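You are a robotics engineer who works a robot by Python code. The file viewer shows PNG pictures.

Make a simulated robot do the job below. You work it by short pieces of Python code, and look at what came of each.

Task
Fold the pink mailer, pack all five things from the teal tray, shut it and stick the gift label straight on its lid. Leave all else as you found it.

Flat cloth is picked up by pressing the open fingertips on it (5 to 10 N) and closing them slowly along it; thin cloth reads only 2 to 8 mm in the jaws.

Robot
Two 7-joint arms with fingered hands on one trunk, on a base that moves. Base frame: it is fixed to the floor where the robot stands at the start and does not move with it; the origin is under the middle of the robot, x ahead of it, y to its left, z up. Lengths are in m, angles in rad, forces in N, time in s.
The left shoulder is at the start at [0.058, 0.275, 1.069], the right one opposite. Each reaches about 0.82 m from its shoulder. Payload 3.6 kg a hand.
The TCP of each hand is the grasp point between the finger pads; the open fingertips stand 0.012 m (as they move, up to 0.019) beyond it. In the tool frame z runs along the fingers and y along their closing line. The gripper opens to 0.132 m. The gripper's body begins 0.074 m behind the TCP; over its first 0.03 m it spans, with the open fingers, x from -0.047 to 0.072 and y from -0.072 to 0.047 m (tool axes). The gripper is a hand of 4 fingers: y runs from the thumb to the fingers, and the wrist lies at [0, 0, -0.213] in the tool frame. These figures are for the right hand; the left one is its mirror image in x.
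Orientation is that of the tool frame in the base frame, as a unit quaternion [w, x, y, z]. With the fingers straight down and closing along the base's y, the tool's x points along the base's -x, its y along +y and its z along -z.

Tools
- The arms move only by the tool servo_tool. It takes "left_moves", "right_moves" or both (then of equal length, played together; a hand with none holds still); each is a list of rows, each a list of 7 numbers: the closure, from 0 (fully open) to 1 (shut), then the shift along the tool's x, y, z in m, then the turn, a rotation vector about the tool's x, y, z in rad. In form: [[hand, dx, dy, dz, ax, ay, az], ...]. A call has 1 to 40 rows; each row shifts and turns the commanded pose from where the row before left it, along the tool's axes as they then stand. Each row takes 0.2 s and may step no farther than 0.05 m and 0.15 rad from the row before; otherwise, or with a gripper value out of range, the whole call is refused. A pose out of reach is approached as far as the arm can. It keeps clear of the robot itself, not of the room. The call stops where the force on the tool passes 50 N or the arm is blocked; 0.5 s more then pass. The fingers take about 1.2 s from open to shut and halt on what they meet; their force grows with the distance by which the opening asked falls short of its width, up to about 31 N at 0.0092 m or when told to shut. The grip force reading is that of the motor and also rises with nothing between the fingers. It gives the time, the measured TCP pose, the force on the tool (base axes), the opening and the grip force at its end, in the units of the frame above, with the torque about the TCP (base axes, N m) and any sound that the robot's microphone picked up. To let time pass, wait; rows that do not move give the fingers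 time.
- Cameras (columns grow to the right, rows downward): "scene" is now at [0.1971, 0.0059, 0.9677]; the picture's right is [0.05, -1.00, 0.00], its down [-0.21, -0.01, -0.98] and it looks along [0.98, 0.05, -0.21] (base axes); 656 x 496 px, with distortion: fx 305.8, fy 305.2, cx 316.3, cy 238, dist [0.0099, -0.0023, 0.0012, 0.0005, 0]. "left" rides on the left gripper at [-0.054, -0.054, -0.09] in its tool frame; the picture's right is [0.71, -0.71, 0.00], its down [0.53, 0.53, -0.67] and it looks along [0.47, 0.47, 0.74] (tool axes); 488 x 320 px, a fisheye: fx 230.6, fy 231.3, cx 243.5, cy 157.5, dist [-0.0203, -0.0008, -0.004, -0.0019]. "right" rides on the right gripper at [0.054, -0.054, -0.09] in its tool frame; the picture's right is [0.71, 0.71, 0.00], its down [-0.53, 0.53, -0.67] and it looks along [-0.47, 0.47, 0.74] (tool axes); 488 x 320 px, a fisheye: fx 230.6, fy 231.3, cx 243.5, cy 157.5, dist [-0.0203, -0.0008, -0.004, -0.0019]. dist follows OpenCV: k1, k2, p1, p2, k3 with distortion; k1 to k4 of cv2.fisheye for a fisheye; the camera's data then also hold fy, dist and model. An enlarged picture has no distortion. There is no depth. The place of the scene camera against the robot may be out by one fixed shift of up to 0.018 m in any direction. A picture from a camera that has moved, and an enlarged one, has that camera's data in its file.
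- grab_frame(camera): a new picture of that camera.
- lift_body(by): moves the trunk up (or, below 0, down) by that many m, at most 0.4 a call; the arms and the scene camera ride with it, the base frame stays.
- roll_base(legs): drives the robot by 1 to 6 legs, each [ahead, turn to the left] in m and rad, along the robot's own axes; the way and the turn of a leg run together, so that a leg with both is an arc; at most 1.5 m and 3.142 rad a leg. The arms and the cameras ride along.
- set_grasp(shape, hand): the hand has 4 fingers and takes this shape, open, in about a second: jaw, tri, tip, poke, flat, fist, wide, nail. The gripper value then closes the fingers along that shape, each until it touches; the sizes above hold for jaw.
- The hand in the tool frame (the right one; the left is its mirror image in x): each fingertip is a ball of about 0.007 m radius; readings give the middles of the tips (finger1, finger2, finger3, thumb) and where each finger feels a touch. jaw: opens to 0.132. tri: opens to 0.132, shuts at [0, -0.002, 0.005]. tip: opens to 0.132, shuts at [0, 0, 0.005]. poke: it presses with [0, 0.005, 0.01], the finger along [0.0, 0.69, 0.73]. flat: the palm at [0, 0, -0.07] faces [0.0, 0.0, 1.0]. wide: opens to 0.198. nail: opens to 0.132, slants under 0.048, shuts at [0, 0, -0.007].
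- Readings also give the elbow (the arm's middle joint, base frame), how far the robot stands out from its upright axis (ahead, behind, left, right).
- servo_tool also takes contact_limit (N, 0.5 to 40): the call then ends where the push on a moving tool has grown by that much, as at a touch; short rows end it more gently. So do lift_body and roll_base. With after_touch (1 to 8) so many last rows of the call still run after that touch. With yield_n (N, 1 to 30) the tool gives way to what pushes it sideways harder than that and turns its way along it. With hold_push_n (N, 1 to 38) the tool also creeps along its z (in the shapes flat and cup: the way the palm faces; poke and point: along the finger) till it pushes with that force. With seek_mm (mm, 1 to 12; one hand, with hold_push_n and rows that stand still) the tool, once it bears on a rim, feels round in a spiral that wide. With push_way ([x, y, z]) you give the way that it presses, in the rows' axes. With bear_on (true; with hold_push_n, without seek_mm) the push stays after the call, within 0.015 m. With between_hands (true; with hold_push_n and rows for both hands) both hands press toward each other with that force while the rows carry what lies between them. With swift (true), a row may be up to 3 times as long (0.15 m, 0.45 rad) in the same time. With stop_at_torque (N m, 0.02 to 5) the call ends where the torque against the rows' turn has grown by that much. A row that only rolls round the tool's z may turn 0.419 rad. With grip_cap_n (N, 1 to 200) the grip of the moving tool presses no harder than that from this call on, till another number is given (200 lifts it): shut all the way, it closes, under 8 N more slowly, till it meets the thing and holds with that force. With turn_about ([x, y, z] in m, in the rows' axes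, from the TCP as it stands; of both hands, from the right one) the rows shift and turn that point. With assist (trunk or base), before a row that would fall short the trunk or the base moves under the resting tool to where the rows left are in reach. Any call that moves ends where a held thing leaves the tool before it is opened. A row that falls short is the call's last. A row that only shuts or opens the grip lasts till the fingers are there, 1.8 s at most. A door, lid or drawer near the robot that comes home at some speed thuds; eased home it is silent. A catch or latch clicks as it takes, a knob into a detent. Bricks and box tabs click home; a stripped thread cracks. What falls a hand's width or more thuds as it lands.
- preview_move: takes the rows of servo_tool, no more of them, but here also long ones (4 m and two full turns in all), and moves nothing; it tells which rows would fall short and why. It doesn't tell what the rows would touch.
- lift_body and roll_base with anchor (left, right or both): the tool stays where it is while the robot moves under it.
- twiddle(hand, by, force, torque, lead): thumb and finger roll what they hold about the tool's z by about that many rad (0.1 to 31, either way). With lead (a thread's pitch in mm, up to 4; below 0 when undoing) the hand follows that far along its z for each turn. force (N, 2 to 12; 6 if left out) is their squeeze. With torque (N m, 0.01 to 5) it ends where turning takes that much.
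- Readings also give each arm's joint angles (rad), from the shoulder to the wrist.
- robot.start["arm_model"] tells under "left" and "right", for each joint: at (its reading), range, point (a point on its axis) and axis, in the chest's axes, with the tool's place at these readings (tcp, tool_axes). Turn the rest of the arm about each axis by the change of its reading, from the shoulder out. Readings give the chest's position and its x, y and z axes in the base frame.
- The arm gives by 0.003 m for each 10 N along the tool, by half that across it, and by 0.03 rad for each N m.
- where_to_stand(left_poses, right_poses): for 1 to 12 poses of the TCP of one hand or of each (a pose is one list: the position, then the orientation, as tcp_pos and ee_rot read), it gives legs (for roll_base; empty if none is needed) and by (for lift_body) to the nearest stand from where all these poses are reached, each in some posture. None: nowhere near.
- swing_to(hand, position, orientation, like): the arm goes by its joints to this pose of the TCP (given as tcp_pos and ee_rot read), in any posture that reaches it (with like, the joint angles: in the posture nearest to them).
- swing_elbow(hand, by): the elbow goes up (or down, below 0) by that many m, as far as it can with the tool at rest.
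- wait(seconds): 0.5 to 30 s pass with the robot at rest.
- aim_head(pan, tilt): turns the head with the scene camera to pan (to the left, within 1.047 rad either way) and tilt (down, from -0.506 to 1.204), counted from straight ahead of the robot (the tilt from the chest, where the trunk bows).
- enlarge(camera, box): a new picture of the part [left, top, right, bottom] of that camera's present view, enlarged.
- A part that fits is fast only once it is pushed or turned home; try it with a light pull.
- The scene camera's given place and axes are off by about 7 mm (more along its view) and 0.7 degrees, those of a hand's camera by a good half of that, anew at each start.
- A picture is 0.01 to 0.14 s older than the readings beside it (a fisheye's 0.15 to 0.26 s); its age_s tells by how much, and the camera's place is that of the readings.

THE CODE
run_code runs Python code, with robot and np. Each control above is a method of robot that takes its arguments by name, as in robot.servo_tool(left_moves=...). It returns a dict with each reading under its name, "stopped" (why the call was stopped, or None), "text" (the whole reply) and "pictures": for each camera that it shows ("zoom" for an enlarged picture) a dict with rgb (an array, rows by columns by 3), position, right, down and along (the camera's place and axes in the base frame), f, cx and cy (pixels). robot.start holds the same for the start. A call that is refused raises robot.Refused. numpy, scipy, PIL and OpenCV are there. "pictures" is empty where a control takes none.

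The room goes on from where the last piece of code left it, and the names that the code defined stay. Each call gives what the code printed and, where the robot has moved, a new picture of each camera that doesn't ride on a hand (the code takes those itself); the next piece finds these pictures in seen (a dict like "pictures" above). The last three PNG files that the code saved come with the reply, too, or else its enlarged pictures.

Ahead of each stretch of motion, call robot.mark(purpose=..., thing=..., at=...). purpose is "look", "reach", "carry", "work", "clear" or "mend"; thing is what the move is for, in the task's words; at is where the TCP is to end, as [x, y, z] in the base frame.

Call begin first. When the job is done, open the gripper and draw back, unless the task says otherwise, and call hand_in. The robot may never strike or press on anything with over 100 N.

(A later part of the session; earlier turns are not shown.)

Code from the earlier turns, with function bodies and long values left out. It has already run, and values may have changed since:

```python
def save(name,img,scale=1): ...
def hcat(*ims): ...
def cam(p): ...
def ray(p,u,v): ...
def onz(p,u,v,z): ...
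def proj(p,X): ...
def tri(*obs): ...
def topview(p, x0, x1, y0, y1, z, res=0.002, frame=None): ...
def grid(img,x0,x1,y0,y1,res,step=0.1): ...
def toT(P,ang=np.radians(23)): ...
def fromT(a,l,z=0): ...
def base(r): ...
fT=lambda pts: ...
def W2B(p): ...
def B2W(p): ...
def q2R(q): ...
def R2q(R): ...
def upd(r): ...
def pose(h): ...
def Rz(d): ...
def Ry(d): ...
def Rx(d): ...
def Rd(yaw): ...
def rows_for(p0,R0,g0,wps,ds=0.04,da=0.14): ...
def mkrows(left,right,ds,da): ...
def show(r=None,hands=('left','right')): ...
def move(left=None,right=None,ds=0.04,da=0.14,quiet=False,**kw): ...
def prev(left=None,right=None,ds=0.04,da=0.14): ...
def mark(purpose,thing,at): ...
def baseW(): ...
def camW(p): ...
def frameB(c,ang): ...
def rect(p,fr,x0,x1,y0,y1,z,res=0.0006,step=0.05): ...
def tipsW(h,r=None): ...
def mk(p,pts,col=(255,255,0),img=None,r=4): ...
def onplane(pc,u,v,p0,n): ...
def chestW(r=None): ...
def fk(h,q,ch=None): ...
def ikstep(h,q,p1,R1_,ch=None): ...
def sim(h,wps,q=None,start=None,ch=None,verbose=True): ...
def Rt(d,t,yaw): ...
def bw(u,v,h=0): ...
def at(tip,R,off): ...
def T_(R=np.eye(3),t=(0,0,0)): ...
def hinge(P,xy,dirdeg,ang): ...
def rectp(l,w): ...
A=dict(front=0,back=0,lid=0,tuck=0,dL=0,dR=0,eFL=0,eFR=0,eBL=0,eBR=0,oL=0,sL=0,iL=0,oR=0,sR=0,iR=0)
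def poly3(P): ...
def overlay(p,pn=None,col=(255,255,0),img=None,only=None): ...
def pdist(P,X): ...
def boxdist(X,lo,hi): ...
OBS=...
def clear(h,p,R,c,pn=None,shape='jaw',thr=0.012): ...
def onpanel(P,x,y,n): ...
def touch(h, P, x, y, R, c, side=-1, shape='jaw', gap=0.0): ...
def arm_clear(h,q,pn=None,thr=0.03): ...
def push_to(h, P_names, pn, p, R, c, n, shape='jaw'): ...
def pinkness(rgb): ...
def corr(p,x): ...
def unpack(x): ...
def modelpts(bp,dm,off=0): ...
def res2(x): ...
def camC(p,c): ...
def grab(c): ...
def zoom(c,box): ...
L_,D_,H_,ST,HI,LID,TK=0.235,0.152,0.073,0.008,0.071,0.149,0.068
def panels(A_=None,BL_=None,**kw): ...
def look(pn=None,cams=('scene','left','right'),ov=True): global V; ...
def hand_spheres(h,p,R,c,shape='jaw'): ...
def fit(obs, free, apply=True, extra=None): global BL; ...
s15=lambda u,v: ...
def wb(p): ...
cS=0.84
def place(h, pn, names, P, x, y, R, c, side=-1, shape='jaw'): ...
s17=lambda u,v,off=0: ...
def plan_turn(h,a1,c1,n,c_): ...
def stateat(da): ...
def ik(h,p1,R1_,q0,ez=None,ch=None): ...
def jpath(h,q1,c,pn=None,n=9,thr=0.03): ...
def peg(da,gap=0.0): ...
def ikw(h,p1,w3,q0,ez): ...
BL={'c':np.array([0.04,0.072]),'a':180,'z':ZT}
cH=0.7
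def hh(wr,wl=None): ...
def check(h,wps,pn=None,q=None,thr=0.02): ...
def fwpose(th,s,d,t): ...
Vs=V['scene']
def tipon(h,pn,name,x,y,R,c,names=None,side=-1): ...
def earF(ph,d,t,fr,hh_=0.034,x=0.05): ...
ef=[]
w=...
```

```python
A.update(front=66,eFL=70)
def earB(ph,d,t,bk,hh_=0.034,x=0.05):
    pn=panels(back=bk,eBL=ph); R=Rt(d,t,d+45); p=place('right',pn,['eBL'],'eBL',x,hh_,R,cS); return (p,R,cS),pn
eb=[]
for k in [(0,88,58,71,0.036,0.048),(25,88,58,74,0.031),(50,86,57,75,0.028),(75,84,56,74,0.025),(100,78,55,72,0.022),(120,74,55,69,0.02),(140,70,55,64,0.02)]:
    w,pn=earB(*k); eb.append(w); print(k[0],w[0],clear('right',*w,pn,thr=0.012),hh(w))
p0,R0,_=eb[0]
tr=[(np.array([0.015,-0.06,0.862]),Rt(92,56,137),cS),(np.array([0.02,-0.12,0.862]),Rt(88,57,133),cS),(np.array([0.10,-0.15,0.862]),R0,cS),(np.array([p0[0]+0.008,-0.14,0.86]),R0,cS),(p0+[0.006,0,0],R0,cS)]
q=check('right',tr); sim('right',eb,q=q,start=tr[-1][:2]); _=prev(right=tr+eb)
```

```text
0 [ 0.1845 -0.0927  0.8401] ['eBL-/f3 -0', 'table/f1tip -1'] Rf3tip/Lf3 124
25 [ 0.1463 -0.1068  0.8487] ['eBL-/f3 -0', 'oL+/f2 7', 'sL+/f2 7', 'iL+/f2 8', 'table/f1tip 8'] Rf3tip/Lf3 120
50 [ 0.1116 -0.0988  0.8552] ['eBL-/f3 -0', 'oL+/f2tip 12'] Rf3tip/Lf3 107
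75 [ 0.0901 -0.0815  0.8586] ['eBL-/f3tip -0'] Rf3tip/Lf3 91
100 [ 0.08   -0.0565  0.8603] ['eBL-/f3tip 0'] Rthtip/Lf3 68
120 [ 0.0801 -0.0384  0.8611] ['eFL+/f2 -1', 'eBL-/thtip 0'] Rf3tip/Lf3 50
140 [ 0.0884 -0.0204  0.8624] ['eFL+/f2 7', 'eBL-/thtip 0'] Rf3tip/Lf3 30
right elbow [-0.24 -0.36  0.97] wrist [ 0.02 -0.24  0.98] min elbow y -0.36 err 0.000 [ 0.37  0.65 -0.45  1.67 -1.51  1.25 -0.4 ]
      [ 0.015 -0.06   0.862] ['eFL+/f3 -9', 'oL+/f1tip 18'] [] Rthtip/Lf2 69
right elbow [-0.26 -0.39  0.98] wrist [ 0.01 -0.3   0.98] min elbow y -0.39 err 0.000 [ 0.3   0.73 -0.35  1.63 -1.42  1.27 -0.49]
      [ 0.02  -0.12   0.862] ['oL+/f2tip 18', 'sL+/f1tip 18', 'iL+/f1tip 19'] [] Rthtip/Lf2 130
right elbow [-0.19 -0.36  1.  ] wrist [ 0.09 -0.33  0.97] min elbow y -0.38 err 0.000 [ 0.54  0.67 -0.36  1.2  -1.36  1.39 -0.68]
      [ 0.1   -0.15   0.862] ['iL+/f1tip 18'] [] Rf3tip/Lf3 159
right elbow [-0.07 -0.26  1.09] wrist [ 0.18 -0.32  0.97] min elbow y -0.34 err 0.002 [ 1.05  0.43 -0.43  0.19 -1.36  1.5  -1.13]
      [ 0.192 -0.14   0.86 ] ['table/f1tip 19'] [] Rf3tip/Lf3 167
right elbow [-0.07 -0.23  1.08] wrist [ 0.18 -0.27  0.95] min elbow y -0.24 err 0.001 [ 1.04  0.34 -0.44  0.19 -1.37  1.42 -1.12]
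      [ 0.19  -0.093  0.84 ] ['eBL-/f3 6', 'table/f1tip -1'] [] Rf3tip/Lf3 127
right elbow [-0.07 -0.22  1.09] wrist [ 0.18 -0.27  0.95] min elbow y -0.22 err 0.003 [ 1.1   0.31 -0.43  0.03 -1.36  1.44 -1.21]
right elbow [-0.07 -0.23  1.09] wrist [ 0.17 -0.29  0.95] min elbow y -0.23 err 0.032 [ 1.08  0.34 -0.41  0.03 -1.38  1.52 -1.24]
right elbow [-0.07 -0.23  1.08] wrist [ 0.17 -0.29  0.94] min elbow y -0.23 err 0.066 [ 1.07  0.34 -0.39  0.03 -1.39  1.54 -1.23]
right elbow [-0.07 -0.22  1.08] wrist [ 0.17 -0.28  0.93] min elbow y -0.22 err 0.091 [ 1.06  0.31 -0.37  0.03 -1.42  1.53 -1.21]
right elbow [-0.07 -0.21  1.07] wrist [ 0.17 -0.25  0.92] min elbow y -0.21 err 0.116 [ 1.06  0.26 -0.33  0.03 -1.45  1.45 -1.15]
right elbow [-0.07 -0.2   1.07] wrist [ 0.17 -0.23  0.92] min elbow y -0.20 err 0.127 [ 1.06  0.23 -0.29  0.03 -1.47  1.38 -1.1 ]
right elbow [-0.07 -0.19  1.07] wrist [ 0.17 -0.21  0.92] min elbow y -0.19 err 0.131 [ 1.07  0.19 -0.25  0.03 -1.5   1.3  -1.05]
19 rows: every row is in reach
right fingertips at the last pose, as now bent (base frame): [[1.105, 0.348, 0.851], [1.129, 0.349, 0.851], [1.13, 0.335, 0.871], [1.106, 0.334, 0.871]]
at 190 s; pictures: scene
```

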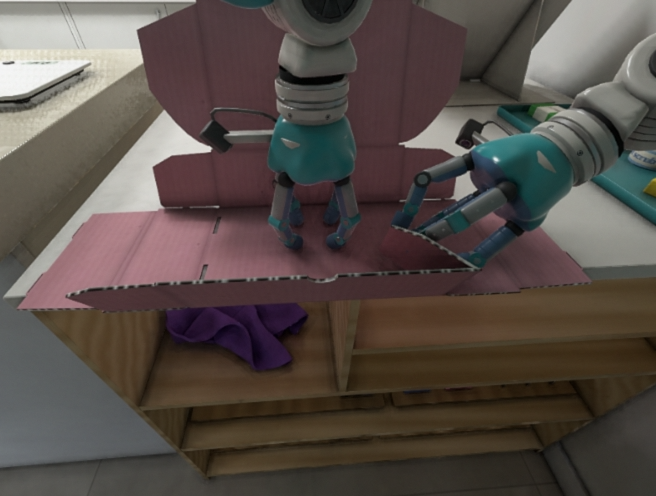

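```python
eb=[]
for k in [(0,84,54,71,0.044,0.058),(20,84,54,74,0.038,0.055),(45,86,54,75,0.03),(75,88,54,74,0.025),(100,88,54,72,0.022),(120,88,54,69,0.02),(140,88,54,65,0.02)]:
    w,pn=earB(*k); eb.append(w); print(k[0],w[0],clear('right',*w,pn,thr=0.012),hh(w))
p0,R0,_=eb[0]
tr=[(np.array([0.015,-0.065,0.862]),Rt(92,56,137),cS),(np.array([0.02,-0.115,0.862]),Rt(86,56,131),cS),(np.array([0.10,-0.142,0.864]),Rt(80,54,125),cS),(np.array([p0[0]-0.005,-0.138,0.862]),Rt(80,54,125),cS),(p0+[0.004,0,0.002],R0,cS)]
q=check('right',tr); sim('right',eb,q=q,start=tr[-1][:2]); _=prev(right=tr+eb)
```

```text
0 [ 0.1793 -0.1027  0.8503] ['eBL-/f3 -0', 'table/f1tip 10'] Rf3tip/Lf3 128
20 [ 0.151  -0.1097  0.8546] ['eBL-/f3 -0'] Rf3tip/Lf3 123
45 [ 0.1188 -0.1025  0.8553] ['eBL-/f3 -0', 'oL+/f2tip 12'] Rf3tip/Lf3 111
75 [ 0.0899 -0.0808  0.8586] ['eBL-/f3tip -0'] Rthtip/Lf3 90
100 [ 0.0798 -0.0576  0.8603] ['eBL-/thtip -0'] Rthtip/Lf3 67
120 [ 0.0792 -0.0401  0.8614] ['eFL+/f2 11', 'eBL-/thtip 0'] Rthtip/Lf3 50
140 [ 0.0868 -0.0212  0.8622] ['eBL-/thtip 0', 'dL+/cam -0'] Rthtip/Lf3 30
right elbow [-0.24 -0.36  0.97] wrist [ 0.02 -0.24  0.98] min elbow y -0.36 err 0.000 [ 0.36  0.66 -0.44  1.66 -1.5   1.25 -0.41]
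      [ 0.015 -0.065  0.862] ['eFL-/f3 -9', 'oL+/f1tip 18'] [] Rthtip/Lf2 74
right elbow [-0.27 -0.39  0.98] wrist [ 0.01 -0.29  0.98] min elbow y -0.39 err 0.000 [ 0.29  0.73 -0.36  1.67 -1.46  1.23 -0.43]
      [ 0.02  -0.115  0.862] ['oL+/f1tip 18', 'sL+/f1tip 18', 'iL+/f1 19'] [] Rf3tip/Lf2 125
right elbow [-0.21 -0.37  0.99] wrist [ 0.07 -0.31  0.99] min elbow y -0.38 err 0.000 [ 0.47  0.69 -0.36  1.39 -1.47  1.25 -0.46]
      [ 0.1   -0.142  0.864] [] [] Rf3tip/Lf3 149
right elbow [-0.14 -0.32  1.02] wrist [ 0.14 -0.31  0.99] min elbow y -0.35 err 0.000 [ 0.72  0.58 -0.39  0.95 -1.46  1.3  -0.64]
      [ 0.174 -0.138  0.862] ['eBL-/f3 12'] [] Rf3tip/Lf3 157
right elbow [-0.12 -0.29  1.03] wrist [ 0.17 -0.27  0.98] min elbow y -0.29 err 0.000 [ 0.81  0.48 -0.43  0.78 -1.47  1.32 -0.73]
      [ 0.183 -0.103  0.852] ['eBL-/f3 4', 'table/f1tip 12'] [] Rf3tip/Lf3 130
right elbow [-0.12 -0.29  1.03] wrist [ 0.16 -0.27  0.98] min elbow y -0.29 err 0.000 [ 0.8   0.49 -0.43  0.81 -1.47  1.32 -0.72]
right elbow [-0.15 -0.32  1.01] wrist [ 0.13 -0.28  0.98] min elbow y -0.32 err 0.000 [ 0.68  0.56 -0.42  1.05 -1.47  1.3  -0.62]
right elbow [-0.18 -0.34  1.  ] wrist [ 0.11 -0.27  0.98] min elbow y -0.34 err 0.000 [ 0.59  0.6  -0.42  1.22 -1.48  1.29 -0.55]
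right elbow [-0.19 -0.34  0.99] wrist [ 0.08 -0.25  0.98] min elbow y -0.34 err 0.000 [ 0.53  0.61 -0.44  1.38 -1.5   1.27 -0.48]
right elbow [-0.19 -0.34  0.98] wrist [ 0.07 -0.23  0.99] min elbow y -0.34 err 0.000 [ 0.52  0.59 -0.47  1.45 -1.54  1.24 -0.41]
right elbow [-0.19 -0.33  0.98] wrist [ 0.07 -0.21  0.99] min elbow y -0.33 err 0.000 [ 0.53  0.56 -0.49  1.46 -1.57  1.22 -0.38]
right elbow [-0.18 -0.32  0.98] wrist [ 0.08 -0.19  0.99] min elbow y -0.32 err 0.000 [ 0.57  0.52 -0.51  1.43 -1.59  1.21 -0.36]
17 rows: every row is in reach
right fingertips at the last pose, as now bent (base frame): [[1.106, 0.346, 0.851], [1.129, 0.355, 0.851], [1.134, 0.341, 0.87], [1.112, 0.333, 0.87]]
at 190 s; pictures: scene
```

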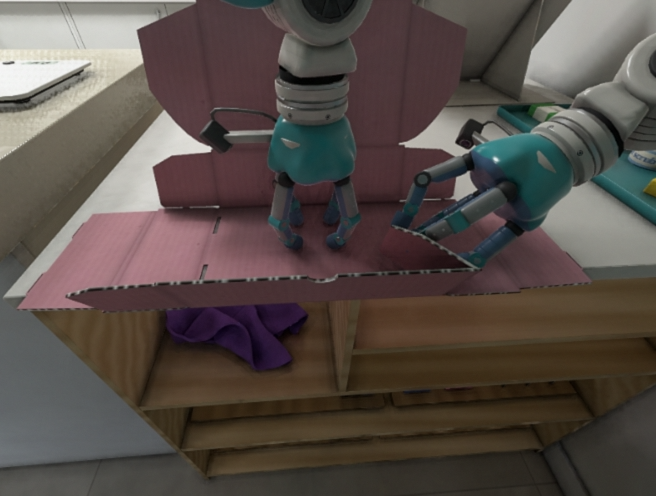

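```python
def earB(ph,d,t,bk,hh_=0.034,x=0.05):
    pn=panels(back=bk,eBL=ph); R=Rt(d,t,d+135); p=place('right',pn,['eBL'],'eBL',x,hh_,R,cS); return (p,R,cS),pn
eb=[]
for k in [(0,84,56,71,0.044,0.058),(20,84,56,74,0.038,0.055),(45,86,55,75,0.03),(75,88,54,74,0.025),(100,88,54,72,0.022),(120,88,54,69,0.02),(140,88,54,65,0.02)]:
    w,pn=earB(*k); eb.append(w); print(k[0],w[0],clear('right',*w,pn,thr=0.012),hh(w))
p0,R0,_=eb[0]
tr=[(np.array([0.015,-0.065,0.862]),Rt(92,56,143),cS),(np.array([0.02,-0.115,0.862]),Rt(86,56,160),cS),(np.array([0.10,-0.142,0.864]),Rt(80,56,200),cS),(np.array([p0[0]-0.005,-0.14,0.862]),Rt(80,56,215),cS),(p0+[0.004,0,0.002],R0,cS)]
q=check('right',tr); _=prev(right=tr+eb)
mark('reach','right back ear of the mailer',tr[-1][0])
r=move(right=tr,ds=0.028)
look(cams=('scene','right'))
```

```text
0 [ 0.1789 -0.1027  0.8504] ['eBL-/th -0', 'table/f2tip 10'] Rthtip/Lf3 128
20 [ 0.1508 -0.1096  0.8547] ['eBL-/th -0'] Rthtip/Lf3 123
45 [ 0.1186 -0.1023  0.8554] ['eBL-/th -0', 'oL+/f3tip 12'] Rthtip/Lf3 110
75 [ 0.0899 -0.0808  0.8586] ['eBL-/thtip -0'] Rf1tip/Lf3 90
100 [ 0.0798 -0.0576  0.8603] ['eBL-/f1tip -0'] Rf1tip/Lf3 67
120 [ 0.0792 -0.0401  0.8614] ['eFL+/f3 11', 'eBL-/f1tip 0'] Rf1tip/Lf3 50
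140 [ 0.0868 -0.0212  0.8622] ['eBL-/f1tip 0'] Rf1tip/Lf3 30
right elbow [-0.24 -0.36  0.97] wrist [ 0.02 -0.24  0.98] min elbow y -0.36 err 0.000 [ 0.36  0.66 -0.44  1.66 -1.51  1.25 -0.52]
      [ 0.015 -0.065  0.862] ['eFL+/f3 -7', 'oL+/f2tip 17'] [] Rthtip/Lf2 73
right elbow [-0.27 -0.39  0.98] wrist [ 0.01 -0.29  0.98] min elbow y -0.39 err 0.000 [ 0.28  0.72 -0.35  1.67 -1.47  1.24 -0.93]
      [ 0.02  -0.115  0.862] ['oL+/f2tip 15', 'sL+/f2 14', 'iL+/f2 14', 'table/f2 17'] [] Rthtip/Lf2 122
right elbow [-0.22 -0.36  0.99] wrist [ 0.07 -0.32  0.98] min elbow y -0.38 err 0.000 [ 0.45  0.66 -0.31  1.37 -1.47  1.27 -1.8 ]
      [ 0.1   -0.142  0.864] ['iL+/f2tip 18'] [] Rthtip/Lf3 148
right elbow [-0.14 -0.32  1.02] wrist [ 0.14 -0.31  0.98] min elbow y -0.34 err 0.000 [ 0.71  0.55 -0.33  0.92 -1.47  1.33 -2.25]
      [ 0.174 -0.14   0.862] ['eBL-/th 13'] [] Rthtip/Lf3 159
right elbow [-0.12 -0.29  1.03] wrist [ 0.16 -0.28  0.97] min elbow y -0.29 err 0.000 [ 0.81  0.46 -0.37  0.76 -1.48  1.34 -2.34]
      [ 0.183 -0.103  0.852] ['eBL-/th 4', 'dL-/cam 18', 'table/f2tip 12'] [] Rthtip/Lf3 130
21 rows: every row is in reach
right fingertips at the last pose, as now bent (base frame): [[1.112, 0.332, 0.87], [1.107, 0.346, 0.851], [1.129, 0.354, 0.851], [1.134, 0.341, 0.87]]
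t 193.8 stopped: None
right p [ 0.1847 -0.1032  0.8529] z [ 0.09  0.82 -0.56] y [ 0.66 -0.47 -0.58] F [0.  0.  0.6] gap 0.0207 gf 0.0 elb [-0.12 -0.3   1.03] q [ 0.81  0.48 -0.39  0.78 -1.47  1.33 -2.32]
  > left_touch: [[-0.0255, 0.0001, 0.0131], -, [0.0279, 0.0004, 0.0128], [-0.0009, -0.0277, 0.0131]]
  > right joints allow a turn about the tool's z of: [5.236, -0.698]
  > stops so far: 1
at 194 s; pictures: scene, a.png, b.png
```

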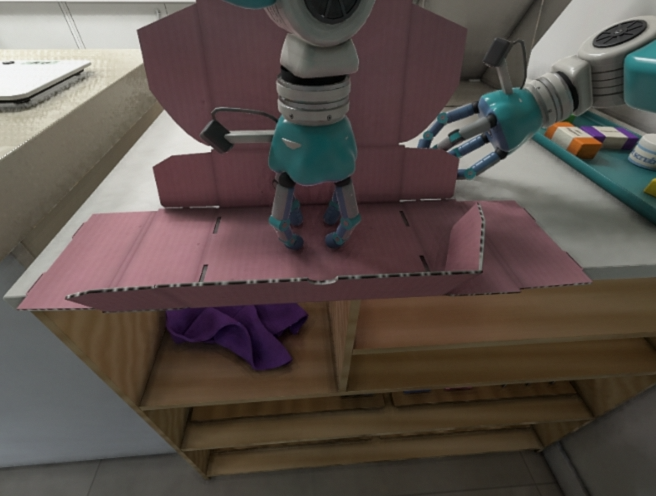

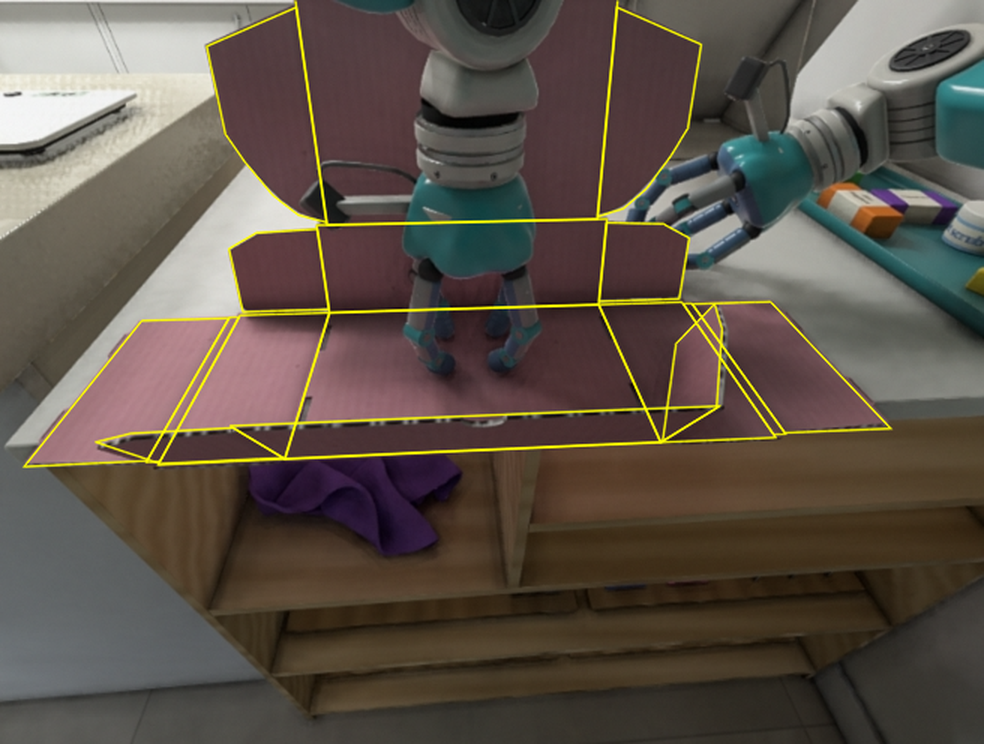

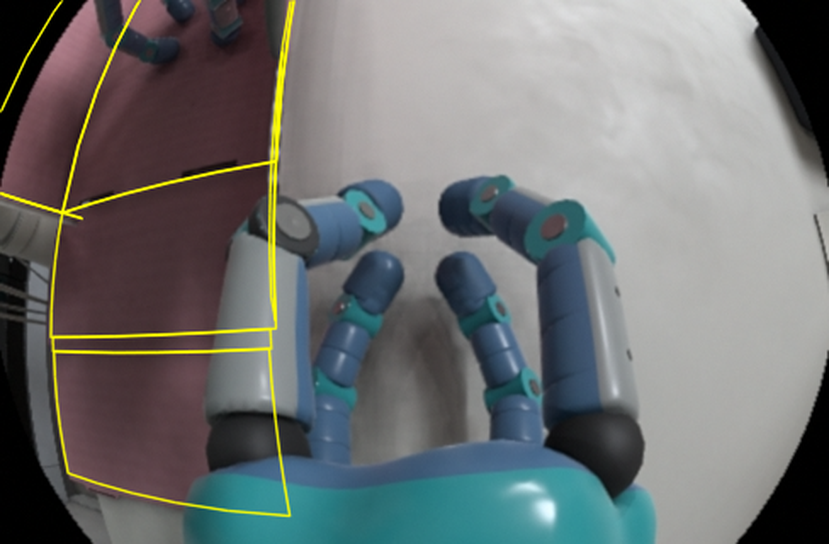

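```python
A.update(front=65,eFL=68)
mark('work','fold the right back ear in',eb[-1][0])
r=move(right=eb[1:],ds=0.014)
look(panels(back=65,eBL=135))
```

```text
t 197.2 stopped: None
right p [ 0.0846 -0.02    0.8624] z [ 0.02  0.81 -0.59] y [ 0.69 -0.44 -0.58] F [-0.2 -0.4  0.5] gap 0.0211 gf 0.0 elb [-0.18 -0.32  0.97] q [ 0.55  0.51 -0.48  1.45 -1.62  1.23 -1.91]
  > left_touch: [[-0.0262, -0.0001, 0.0133], -, [0.0251, 0.0002, 0.0133], [-0.0004, -0.0275, 0.0131]]
  > right_touch: [[0.022, 0.0039, 0.0088], -, -, -]
  > right joints allow a turn about the tool's z of: [4.887, -1.047]
  > stops so far: 1
at 197 s; pictures: scene, a.png, b.png
```

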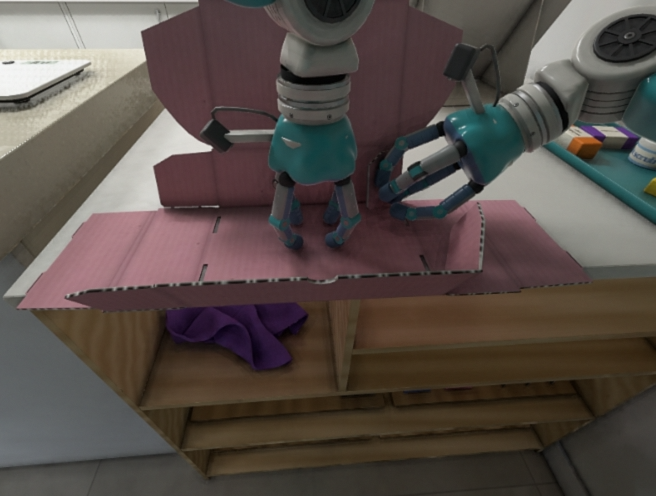

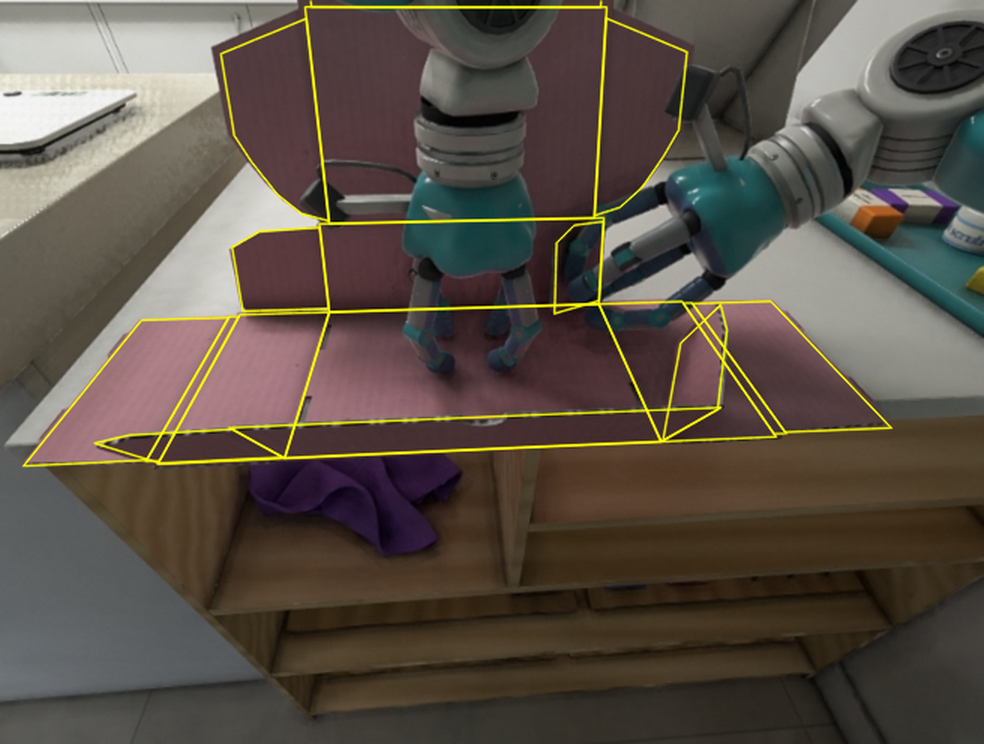

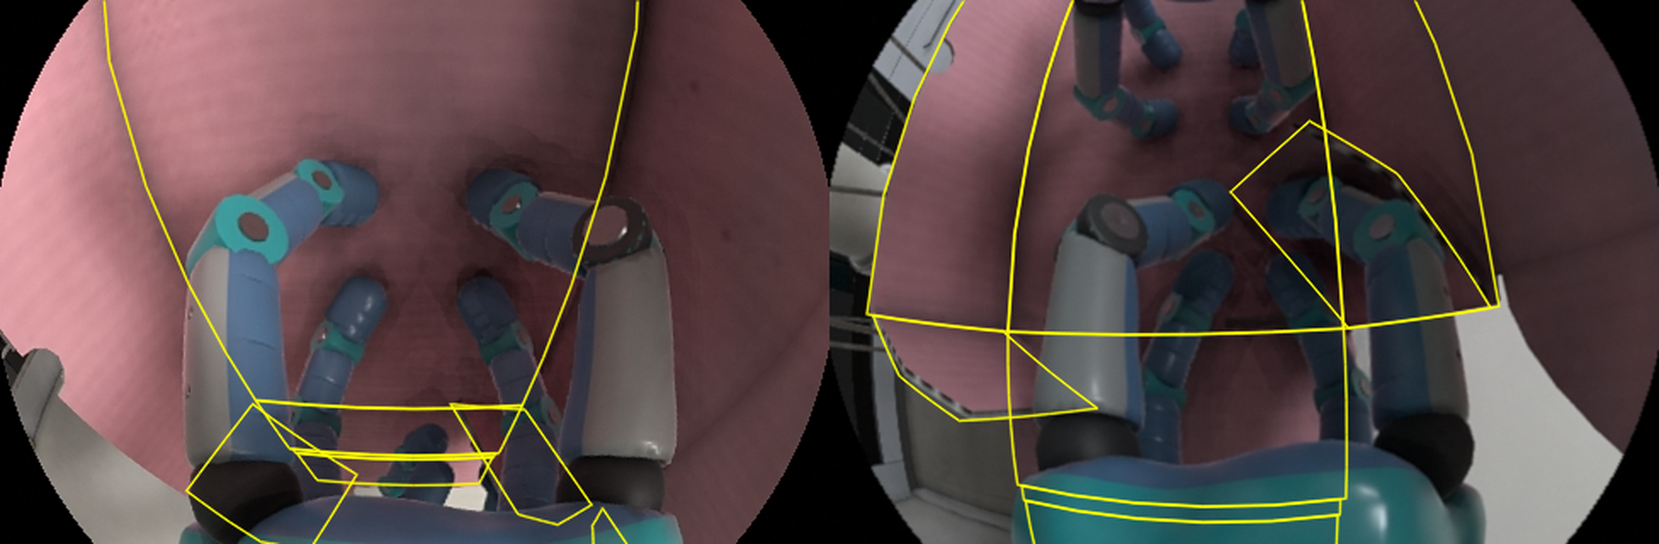

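```python
A.update(back=68,eBL=68)
def sidepose(h,S_,al,s,x,d,t,yaw,c,st=0):
    pn=panels(**{'o'+S_:al,'s'+S_:st,'i'+S_:st}); R=Rt(d,t,yaw); sg=1 if S_=='L' else -1
    u=BL['c'][0]-x; nm='o'+S_; xx=s
    if s>0.083: nm='i'+S_; xx=s-0.083
    p=touch(h,pn[nm],xx,-sg*u,R,c)
    p=push_to(h,['o'+S_,'s'+S_,'i'+S_],pn,p,R,c,-pn[nm][0][:3,2])
    return (p,R,c),pn
lift=[]
for k in [(0,0.10,-0.021,12,84,12),(20,0.10,-0.021,15,80,15),(40,0.095,-0.014,25,74,28),(55,0.08,0.008,50,70,42),(70,0.07,0.035,75,64,48),(86,0.068,0.055,88,58,45)]:
    w,pn=sidepose('right','L',*k,cS); lift.append(w); print(k[0],w[0],clear('right',*w,pn,thr=0.012))
def straddle(S_,o_out,h_out,a,t):
    # outer fingertips at (o_out,h_out); the pairs are 2a apart; t = tilt toward the box
    sg=1 if S_=='L' else -1; tr_=np.radians(t)
    z2=np.array([-np.sin(tr_),-np.cos(tr_)]); e=np.array([-np.cos(tr_),np.sin(tr_)])
    c2=np.array([o_out,h_out])+a*e-0.005*z2
    d=BL['a']-90*sg; c=(0.073-a*np.sqrt(2))/0.066
    print('   inner tips',(np.array([o_out,h_out])+2*a*e).round(3),'c',round(c,2))
    return (bw(0,sg*(L_/2+c2[0]),c2[1]),Rt(d,t,d-45 if S_=='L' else d+225),min(c,1.0))
roll=[straddle('L',*k) for k in [(0.012,0.058,0.024,52),(0.011,0.058,0.033,42),(0.011,0.058,0.034,24),(0.011,0.055,0.034,6),(0.011,0.042,0.030,0),(0.011,0.03,0.023,0),(0.011,0.024,0.016,0)]]
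hL=bw(-0.02,-0.042,0.012)
for w,b in zip(roll,(20,45,80,110,135,158,175)):
    print(w[0],clear('right',*w,panels(oL=90,sL=b/2,iL=b/2,eFL=90,eBL=90,front=80,back=80),thr=0.012),hh(w,(hL,pose('left')[1],0.7)))
p0,R0,_=lift[0]
tr=[(np.array([0.082,-0.06,0.862]),Rt(88,54,218),cS),(np.array([0.075,-0.125,0.866]),Rt(80,54,185),cS),(np.array([-0.01,-0.15,0.875]),Rt(50,60,105),cS),(np.array([-0.075,-0.15,0.85]),Rt(22,75,40),cS),(p0+[-0.04,0,-0.004],R0,cS),(p0+[0,0,-0.004],R0,cS)]
q=check('right',tr); sim('right',lift+roll,q=q,start=tr[-1][:2]); _=prev(right=tr+lift+roll)
```

```text
0 [-0.0277 -0.1461  0.7911] ['sL-/f3 11', 'iL-/f3 -0', 'table/thtip 5']
20 [-0.0287 -0.1458  0.8268] ['iL-/f3 -0', 'table/thtip 6']
40 [-0.0224 -0.1349  0.8536] ['iL-/f3 -0']
55 [-0.0007 -0.107   0.867 ] ['oL-/f2 2', 'sL-/f3tip 2', 'iL-/f3 -0']
70 [ 0.048  -0.0893  0.8806] ['eFL-/f2 8', 'oL-/f2tip 0', 'sL-/f3tip 0', 'iL-/f3tip 2']
86 [ 0.0674 -0.0694  0.8827] ['eBL-/thtip -6', 'oL-/f2tip -0', 'sL-/f3tip 2', 'iL-/f3 5']
   inner tips [-0.018  0.096] c 0.59
   inner tips [-0.038  0.102] c 0.4
   inner tips [-0.051  0.086] c 0.38
   inner tips [-0.057  0.062] c 0.38
   inner tips [-0.049  0.042] c 0.46
   inner tips [-0.035  0.03 ] c 0.61
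   inner tips [-0.021  0.024] c 0.76
[ 0.0475 -0.0458  0.903 ] ['eFL-/f1tip 3', 'eBL-/thtip 3', 'oL-/thtip 2', 'sL-/thtip 12', 'iL-/f3 -7'] Rf3tip/Lbody 90
[ 0.0475 -0.0345  0.9068] ['eFL-/f1tip 2', 'eBL-/thtip 2', 'oL-/thtip 1', 'sL-/thtip 12', 'iL+/f2 -6'] Rf3tip/Lbody 69
[ 0.0475 -0.0266  0.8994] ['eFL-/f1tip 2', 'eBL-/thtip 2', 'oL-/thtip 1', 'sL-/th 10', 'iL-/f3 -5'] Rf3/Lbody 59
[ 0.0475 -0.0224  0.8865] ['eFL-/f1tip 2', 'eBL-/thtip 2', 'oL-/thtip 1', 'sL-/th 7', 'iL+/f3tip -8'] Rf3/Lbody 48
[ 0.0475 -0.0257  0.87  ] ['eFL-/f1tip 2', 'eBL-/thtip 2', 'oL-/thtip 1', 'sL+/f1 11', 'iL-/f2tip -6'] Rbody/Lbody 51
[ 0.0475 -0.0327  0.858 ] ['eFL-/f1tip 2', 'eBL-/thtip 2', 'oL-/thtip 1', 'iL-/f2tip -2'] Rbody/Lbody 57
[ 0.0475 -0.0397  0.852 ] ['eFL-/f1tip 2', 'eBL-/thtip 2', 'oL-/f1tip 2', 'iL-/f2tip -1'] Rbody/Lbody 64
right elbow [-0.19 -0.33  0.98] wrist [ 0.08 -0.23  0.99] min elbow y -0.33 err 0.000 [ 0.52  0.57 -0.44  1.44 -1.56  1.27 -1.9 ]
      [ 0.082 -0.06   0.862] ['eFL-/f3 20', 'eBL-/f1 -8', 'oL+/f2tip 18'] [] Rf1tip/Lf3 69
right elbow [-0.23 -0.37  0.98] wrist [ 0.05 -0.29  0.99] min elbow y -0.37 err 0.000 [ 0.39  0.69 -0.34  1.54 -1.53  1.23 -1.42]
      [ 0.075 -0.125  0.866] ['sL+/f2tip 19', 'iL+/f2 19'] [] Rthtip/Lf3 132
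right elbow [-0.4  -0.38  0.95] wrist [-0.13 -0.29  0.98] min elbow y -0.39 err 0.000 [-0.16  0.68 -0.14  2.12 -1.92  0.84 -0.05]
      [-0.01  -0.15   0.875] [] [] Rf3tip/Lf2 160
right elbow [-0.55 -0.23  0.94] wrist [-0.27 -0.23  0.91] min elbow y -0.37 err 0.000 [-0.65  0.17 -0.11  2.21 -2.04  0.45  0.23]
      [-0.075 -0.15   0.85 ] [] [] Rf2tip/Lf2 186
right elbow [-0.54 -0.15  0.93] wrist [-0.27 -0.19  0.81] min elbow y -0.24 err 0.000 [-0.63 -0.09 -0.06  1.86 -1.13  0.43 -0.58]
      [-0.068 -0.146  0.787] [] [] Rf2tip/Lf2 191
right elbow [-0.5  -0.16  0.91] wrist [-0.23 -0.19  0.81] min elbow y -0.16 err 0.000 [-0.51 -0.05 -0.08  1.81 -1.17  0.34 -0.5 ]
      [-0.028 -0.146  0.787] ['sL-/f3 13', 'iL-/f3 3', 'table/thtip 5'] [] Rf2/Lf2 175
right elbow [-0.51 -0.17  0.91] wrist [-0.23 -0.19  0.81] min elbow y -0.17 err 0.000 [-0.51 -0.04 -0.09  1.82 -1.18  0.32 -0.48]
right elbow [-0.48 -0.33  0.94] wrist [-0.23 -0.2   0.86] min elbow y -0.33 err 0.000 [-0.4   0.52 -0.48  2.03 -1.2  -0.24 -0.08]
right elbow [-0.4  -0.42  0.99] wrist [-0.21 -0.22  0.91] min elbow y -0.42 err 0.000 [-0.16  0.9  -0.71  2.17 -0.77 -0.42 -0.25]
right elbow [-0.31 -0.46  1.05] wrist [-0.13 -0.26  0.94] min elbow y -0.46 err 0.000 [ 0.23  1.13 -0.92  2.06 -0.42 -0.06 -0.16]
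right elbow [-0.18 -0.44  1.13] wrist [-0.   -0.27  0.97] min elbow y -0.46 err 0.000 [ 0.89  1.15 -1.44  1.74 -0.22  0.41  0.15]
right elbow [-0.13 -0.4   1.16] wrist [ 0.06 -0.25  1.  ] min elbow y -0.43 err 0.000 [ 1.17  1.02 -1.68  1.54 -0.24  0.62  0.46]
right elbow [-0.11 -0.38  1.21] wrist [ 0.05 -0.21  1.03] min elbow y -0.38 err 0.000 [ 1.35  1.03 -1.83  1.7  -0.31  0.49  0.66]
right elbow [-0.09 -0.35  1.25] wrist [ 0.05 -0.18  1.07] min elbow y -0.37 err 0.000 [ 1.59  0.94 -2.04  1.76 -0.39  0.39  0.87]
right elbow [-0.06 -0.25  1.32] wrist [ 0.05 -0.11  1.09] min elbow y -0.32 err 0.000 [ 1.91  0.67 -2.36  1.76 -0.43  0.32  1.17]
right elbow [-0.07 -0.14  1.35] wrist [ 0.05 -0.04  1.1 ] min elbow y -0.21 err 0.000 [ 2.08  0.33 -2.54  1.68 -0.39  0.39  1.4 ]
right elbow [-0.07 -0.11  1.33] wrist [ 0.05 -0.03  1.08] min elbow y -0.11 err 0.000 [ 2.07  0.24 -2.56  1.63 -0.47  0.44  1.52]
right elbow [-0.06 -0.12  1.32] wrist [ 0.05 -0.03  1.07] min elbow y -0.12 err 0.000 [ 2.04  0.25 -2.57  1.62 -0.52  0.42  1.55]
right elbow [-0.06 -0.13  1.32] wrist [ 0.05 -0.04  1.06] min elbow y -0.13 err 0.000 [ 2.01  0.26 -2.57  1.62 -0.56  0.41  1.57]
53 rows: every row is in reach
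right fingertips at the last pose, as now bent (base frame): [[1.154, 0.395, 0.849], [1.163, 0.373, 0.849], [1.141, 0.364, 0.849], [1.131, 0.386, 0.849]]
at 197 s; pictures: scene
```

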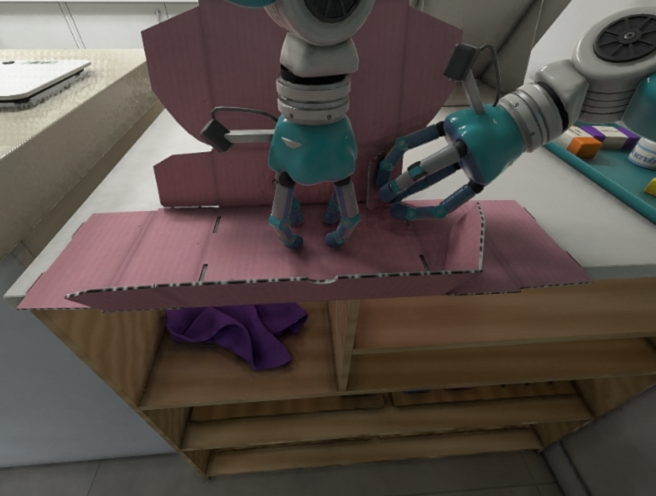

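```python
Vs=V['scene']
print([onz(Vs,*s15(u,v),z) for u,v,z in[(900,400,0.82),(980,397,0.82),(900,417,0.80),(900,417,0.81),(10,440,0.82)]])
mark('clear','right back ear of the mailer',tr[1][0])
r=move(right=tr[:2],ds=0.025,quiet=True)
pl,Rl=pose('left')
mark('reach','right side wall of the mailer',tr[-2][0])
r=move(left=[(pl+[0,0.004,0.01],Rl,cH),(hL+[0,0,0.01],Rl,cH),(hL+[0,0,0.003],Rl,cH)],right=tr[2:-1],quiet=True)
r=upd(robot.servo_tool(left_moves=[[cH,0,0,0,0,0,0]]*4,hold_push_n=22,bear_on=True)); show(r)
look()
```

```text
[array([ 0.0008, -0.227 ,  0.82  ]), array([ 0.0008, -0.2856,  0.82  ]), array([ 0.0017, -0.2406,  0.8   ]), array([-0.0063, -0.2279,  0.81  ]), array([-0.0021,  0.3689,  0.82  ])]
t 204.6 stopped: None
left p [0.0678 0.1153 0.8354] z [ 0.   -0.01 -1.  ] y [-0.71 -0.7   0.  ] F [ 1.5 -2.4 21.7] gap 0.0411 gf 0.1 elb [-0.04  0.36  1.15] q [ 1.4   0.34 -1.59  1.31 -1.65  1.21  2.05]
right p [-0.0652 -0.1476  0.7898] z [ 0.97  0.21 -0.1 ] y [-0.21  0.98 -0.01] F [ 0.3 -0.6 -0.3] gap 0.0208 gf 0.0 elb [-0.53 -0.14  0.93] q [-0.64 -0.11 -0.04  1.88 -1.2   0.44 -0.52]
  > left_touch: [[-0.0264, -0.0008, 0.0124], [-0.0008, 0.0255, 0.0128], [0.0275, -0.0018, 0.0128], [-0.0001, -0.0299, 0.0131]]
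  > left joints allow a turn about the tool's z of: [5.061, -0.873]
  > stops so far: 1
at 205 s; pictures: scene, a.png, b.png
```

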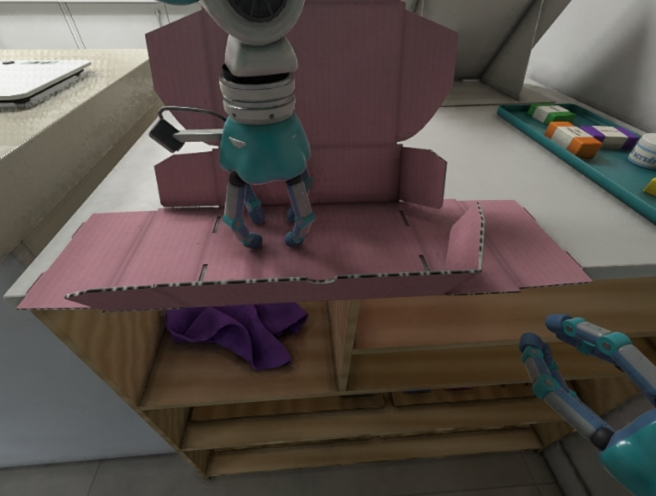

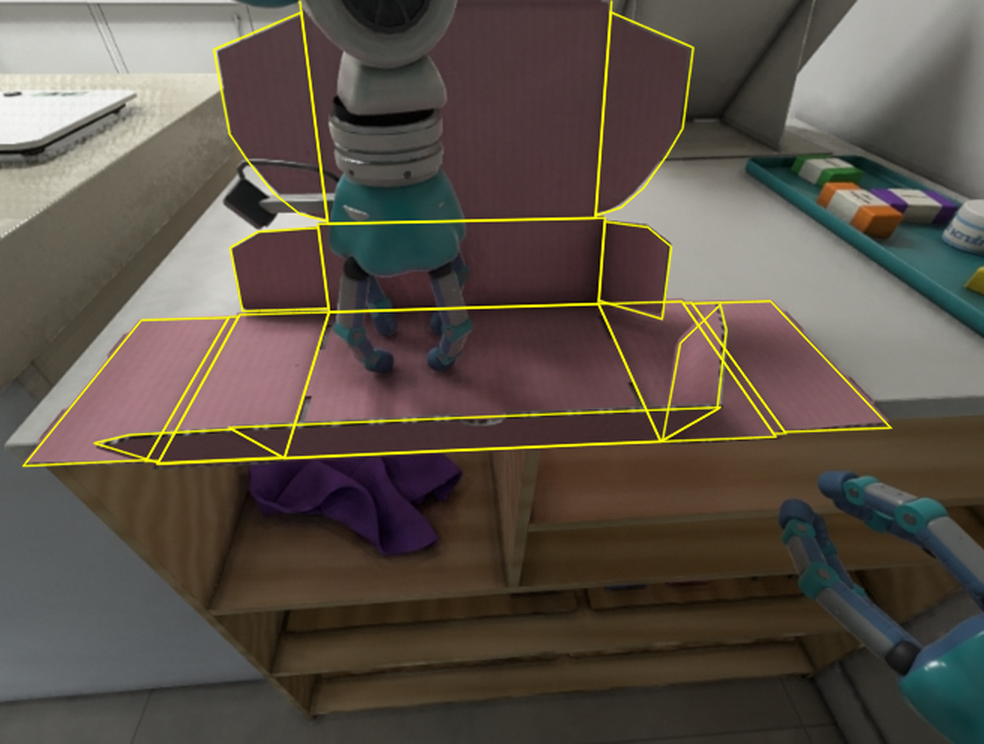

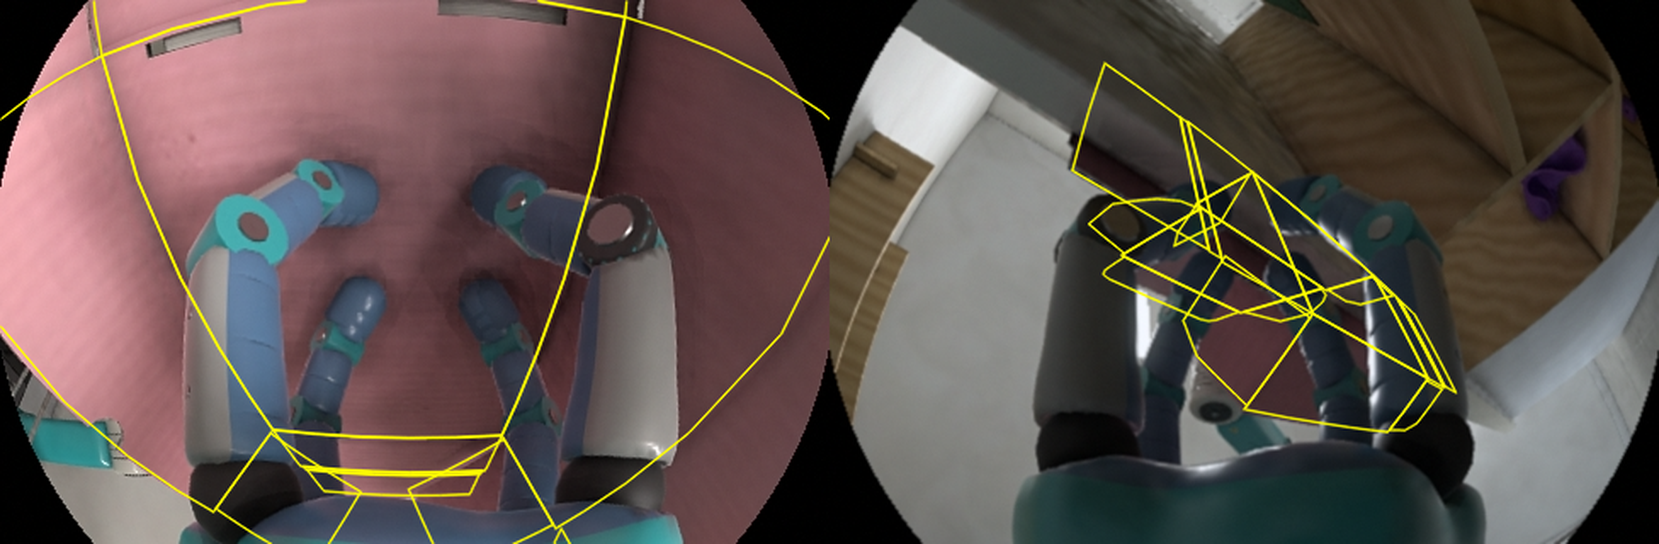

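```python
OBS['table']=([-0.001,-0.59,0.0],[0.75,0.37,0.820]); A.update(back=66,eBL=62)
lift=[]
for k in [(0,0.10,-0.016,12,84,12),(20,0.10,-0.016,15,80,15),(40,0.095,-0.010,25,74,28),(55,0.08,0.010,50,70,42),(70,0.07,0.035,75,64,48),(86,0.068,0.055,88,58,45)]:
    w,pn=sidepose('right','L',*k,cS); lift.append(w)
mark('work','fold the right side wall up',lift[-1][0])
r=move(right=[(lift[0][0]+[0,0,-0.004],lift[0][1],cS)]+lift[1:4],ds=0.014,da=0.1)
look(panels(oL=55))
```

```text
t 208.2 stopped: None
right p [ 0.002  -0.1072  0.8649] z [ 0.61  0.72 -0.34] y [-0.73  0.67  0.13] F [-0.4 -1.4 -1.5] gap 0.0208 gf 0.1 elb [-0.3  -0.46  1.05] q [ 0.22  1.13 -0.92  2.06 -0.42 -0.06 -0.17]
  > left_touch: [[-0.0256, -0.0005, 0.013], [-0.0003, 0.0258, 0.0131], [0.0262, -0.0009, 0.0115], [0.0003, -0.0279, 0.0119]]
  > right_touch: [-, [-0.0049, 0.0354, -0.0038], [-0.0364, 0.0048, -0.0027], -]
  > right joints allow a turn about the tool's z of: [5.585, -4.014]
  > stops so far: 1
at 208 s; pictures: scene, a.png, b.png
```

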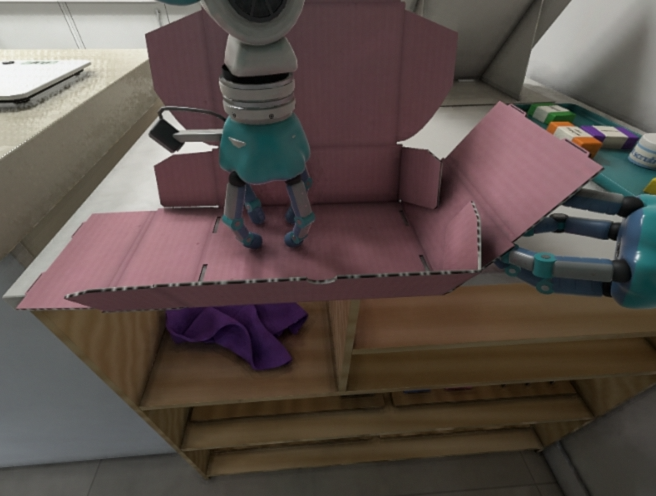

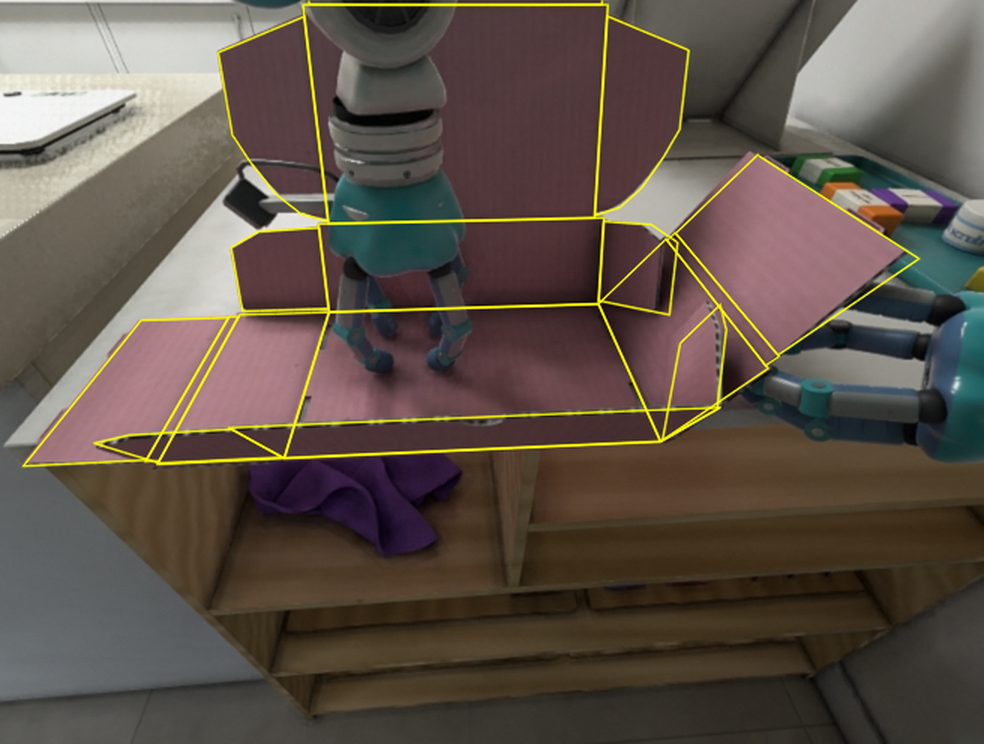

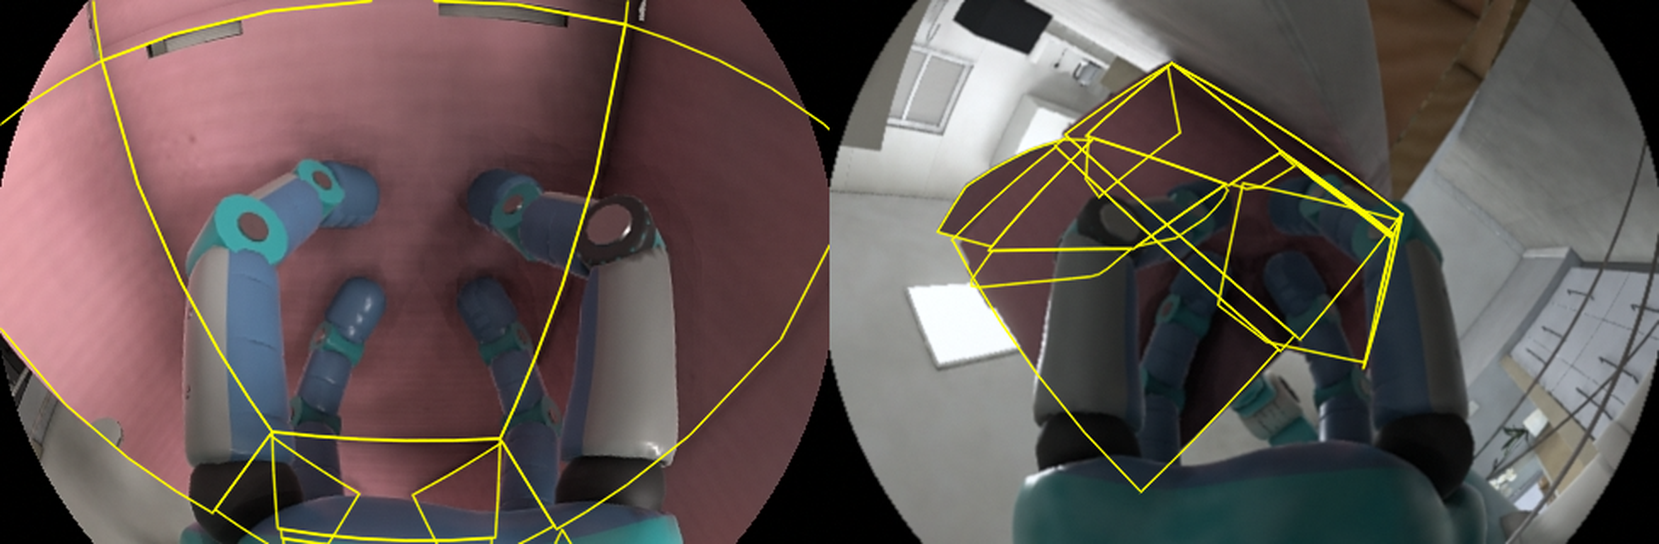

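```python
sim('right',lift[4:]+roll[:1]); prev(right=lift[4:]+roll[:1])
r=move(right=lift[4:]+roll[:1],ds=0.012,da=0.08)
A.update(oL=90,sL=10,iL=10,eFL=90,eBL=90)
look(cams=('scene','left'))
Z=zoom('scene',[330,100,560,320]); save('c.png',hcat(Z['rgb'],overlay(Z)))
```

```text
right elbow [-0.18 -0.44  1.13] wrist [-0.   -0.27  0.97] min elbow y -0.46 err 0.000 [ 0.89  1.15 -1.44  1.74 -0.22  0.41  0.15]
right elbow [-0.13 -0.4   1.16] wrist [ 0.06 -0.25  1.  ] min elbow y -0.43 err 0.000 [ 1.17  1.02 -1.68  1.54 -0.24  0.62  0.47]
right elbow [-0.11 -0.39  1.2 ] wrist [ 0.05 -0.21  1.03] min elbow y -0.39 err 0.000 [ 1.36  1.03 -1.83  1.7  -0.31  0.5   0.66]
8 rows: every row is in reach
right fingertips at the last pose, as now bent (base frame): [[1.156, 0.393, 0.89], [1.162, 0.381, 0.91], [1.139, 0.37, 0.909], [1.134, 0.385, 0.891]]
t 211.4 stopped: None
right p [ 0.0475 -0.0507  0.9026] z [ 0.    0.79 -0.61] y [-0.7   0.44  0.56] F [ 1.6 -3.3  1. ] gap 0.0577 gf 0.1 elb [-0.11 -0.39  1.2 ] q [ 1.34  1.04 -1.8   1.71 -0.34  0.5   0.69]
  > left_touch: [[-0.0255, 0.0001, 0.0131], [-0.0001, 0.0254, 0.0129], [0.0266, -0.0006, 0.0128], [0.0011, -0.0273, 0.0125]]
  > right_touch: [-, [-0.0042, 0.0402, 0.0118], -, -]
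  > right joints allow a turn about the tool's z of: [3.142, -4.363]
  > stops so far: 1
at 211 s; pictures: scene, a.png, b.png, c.png
```

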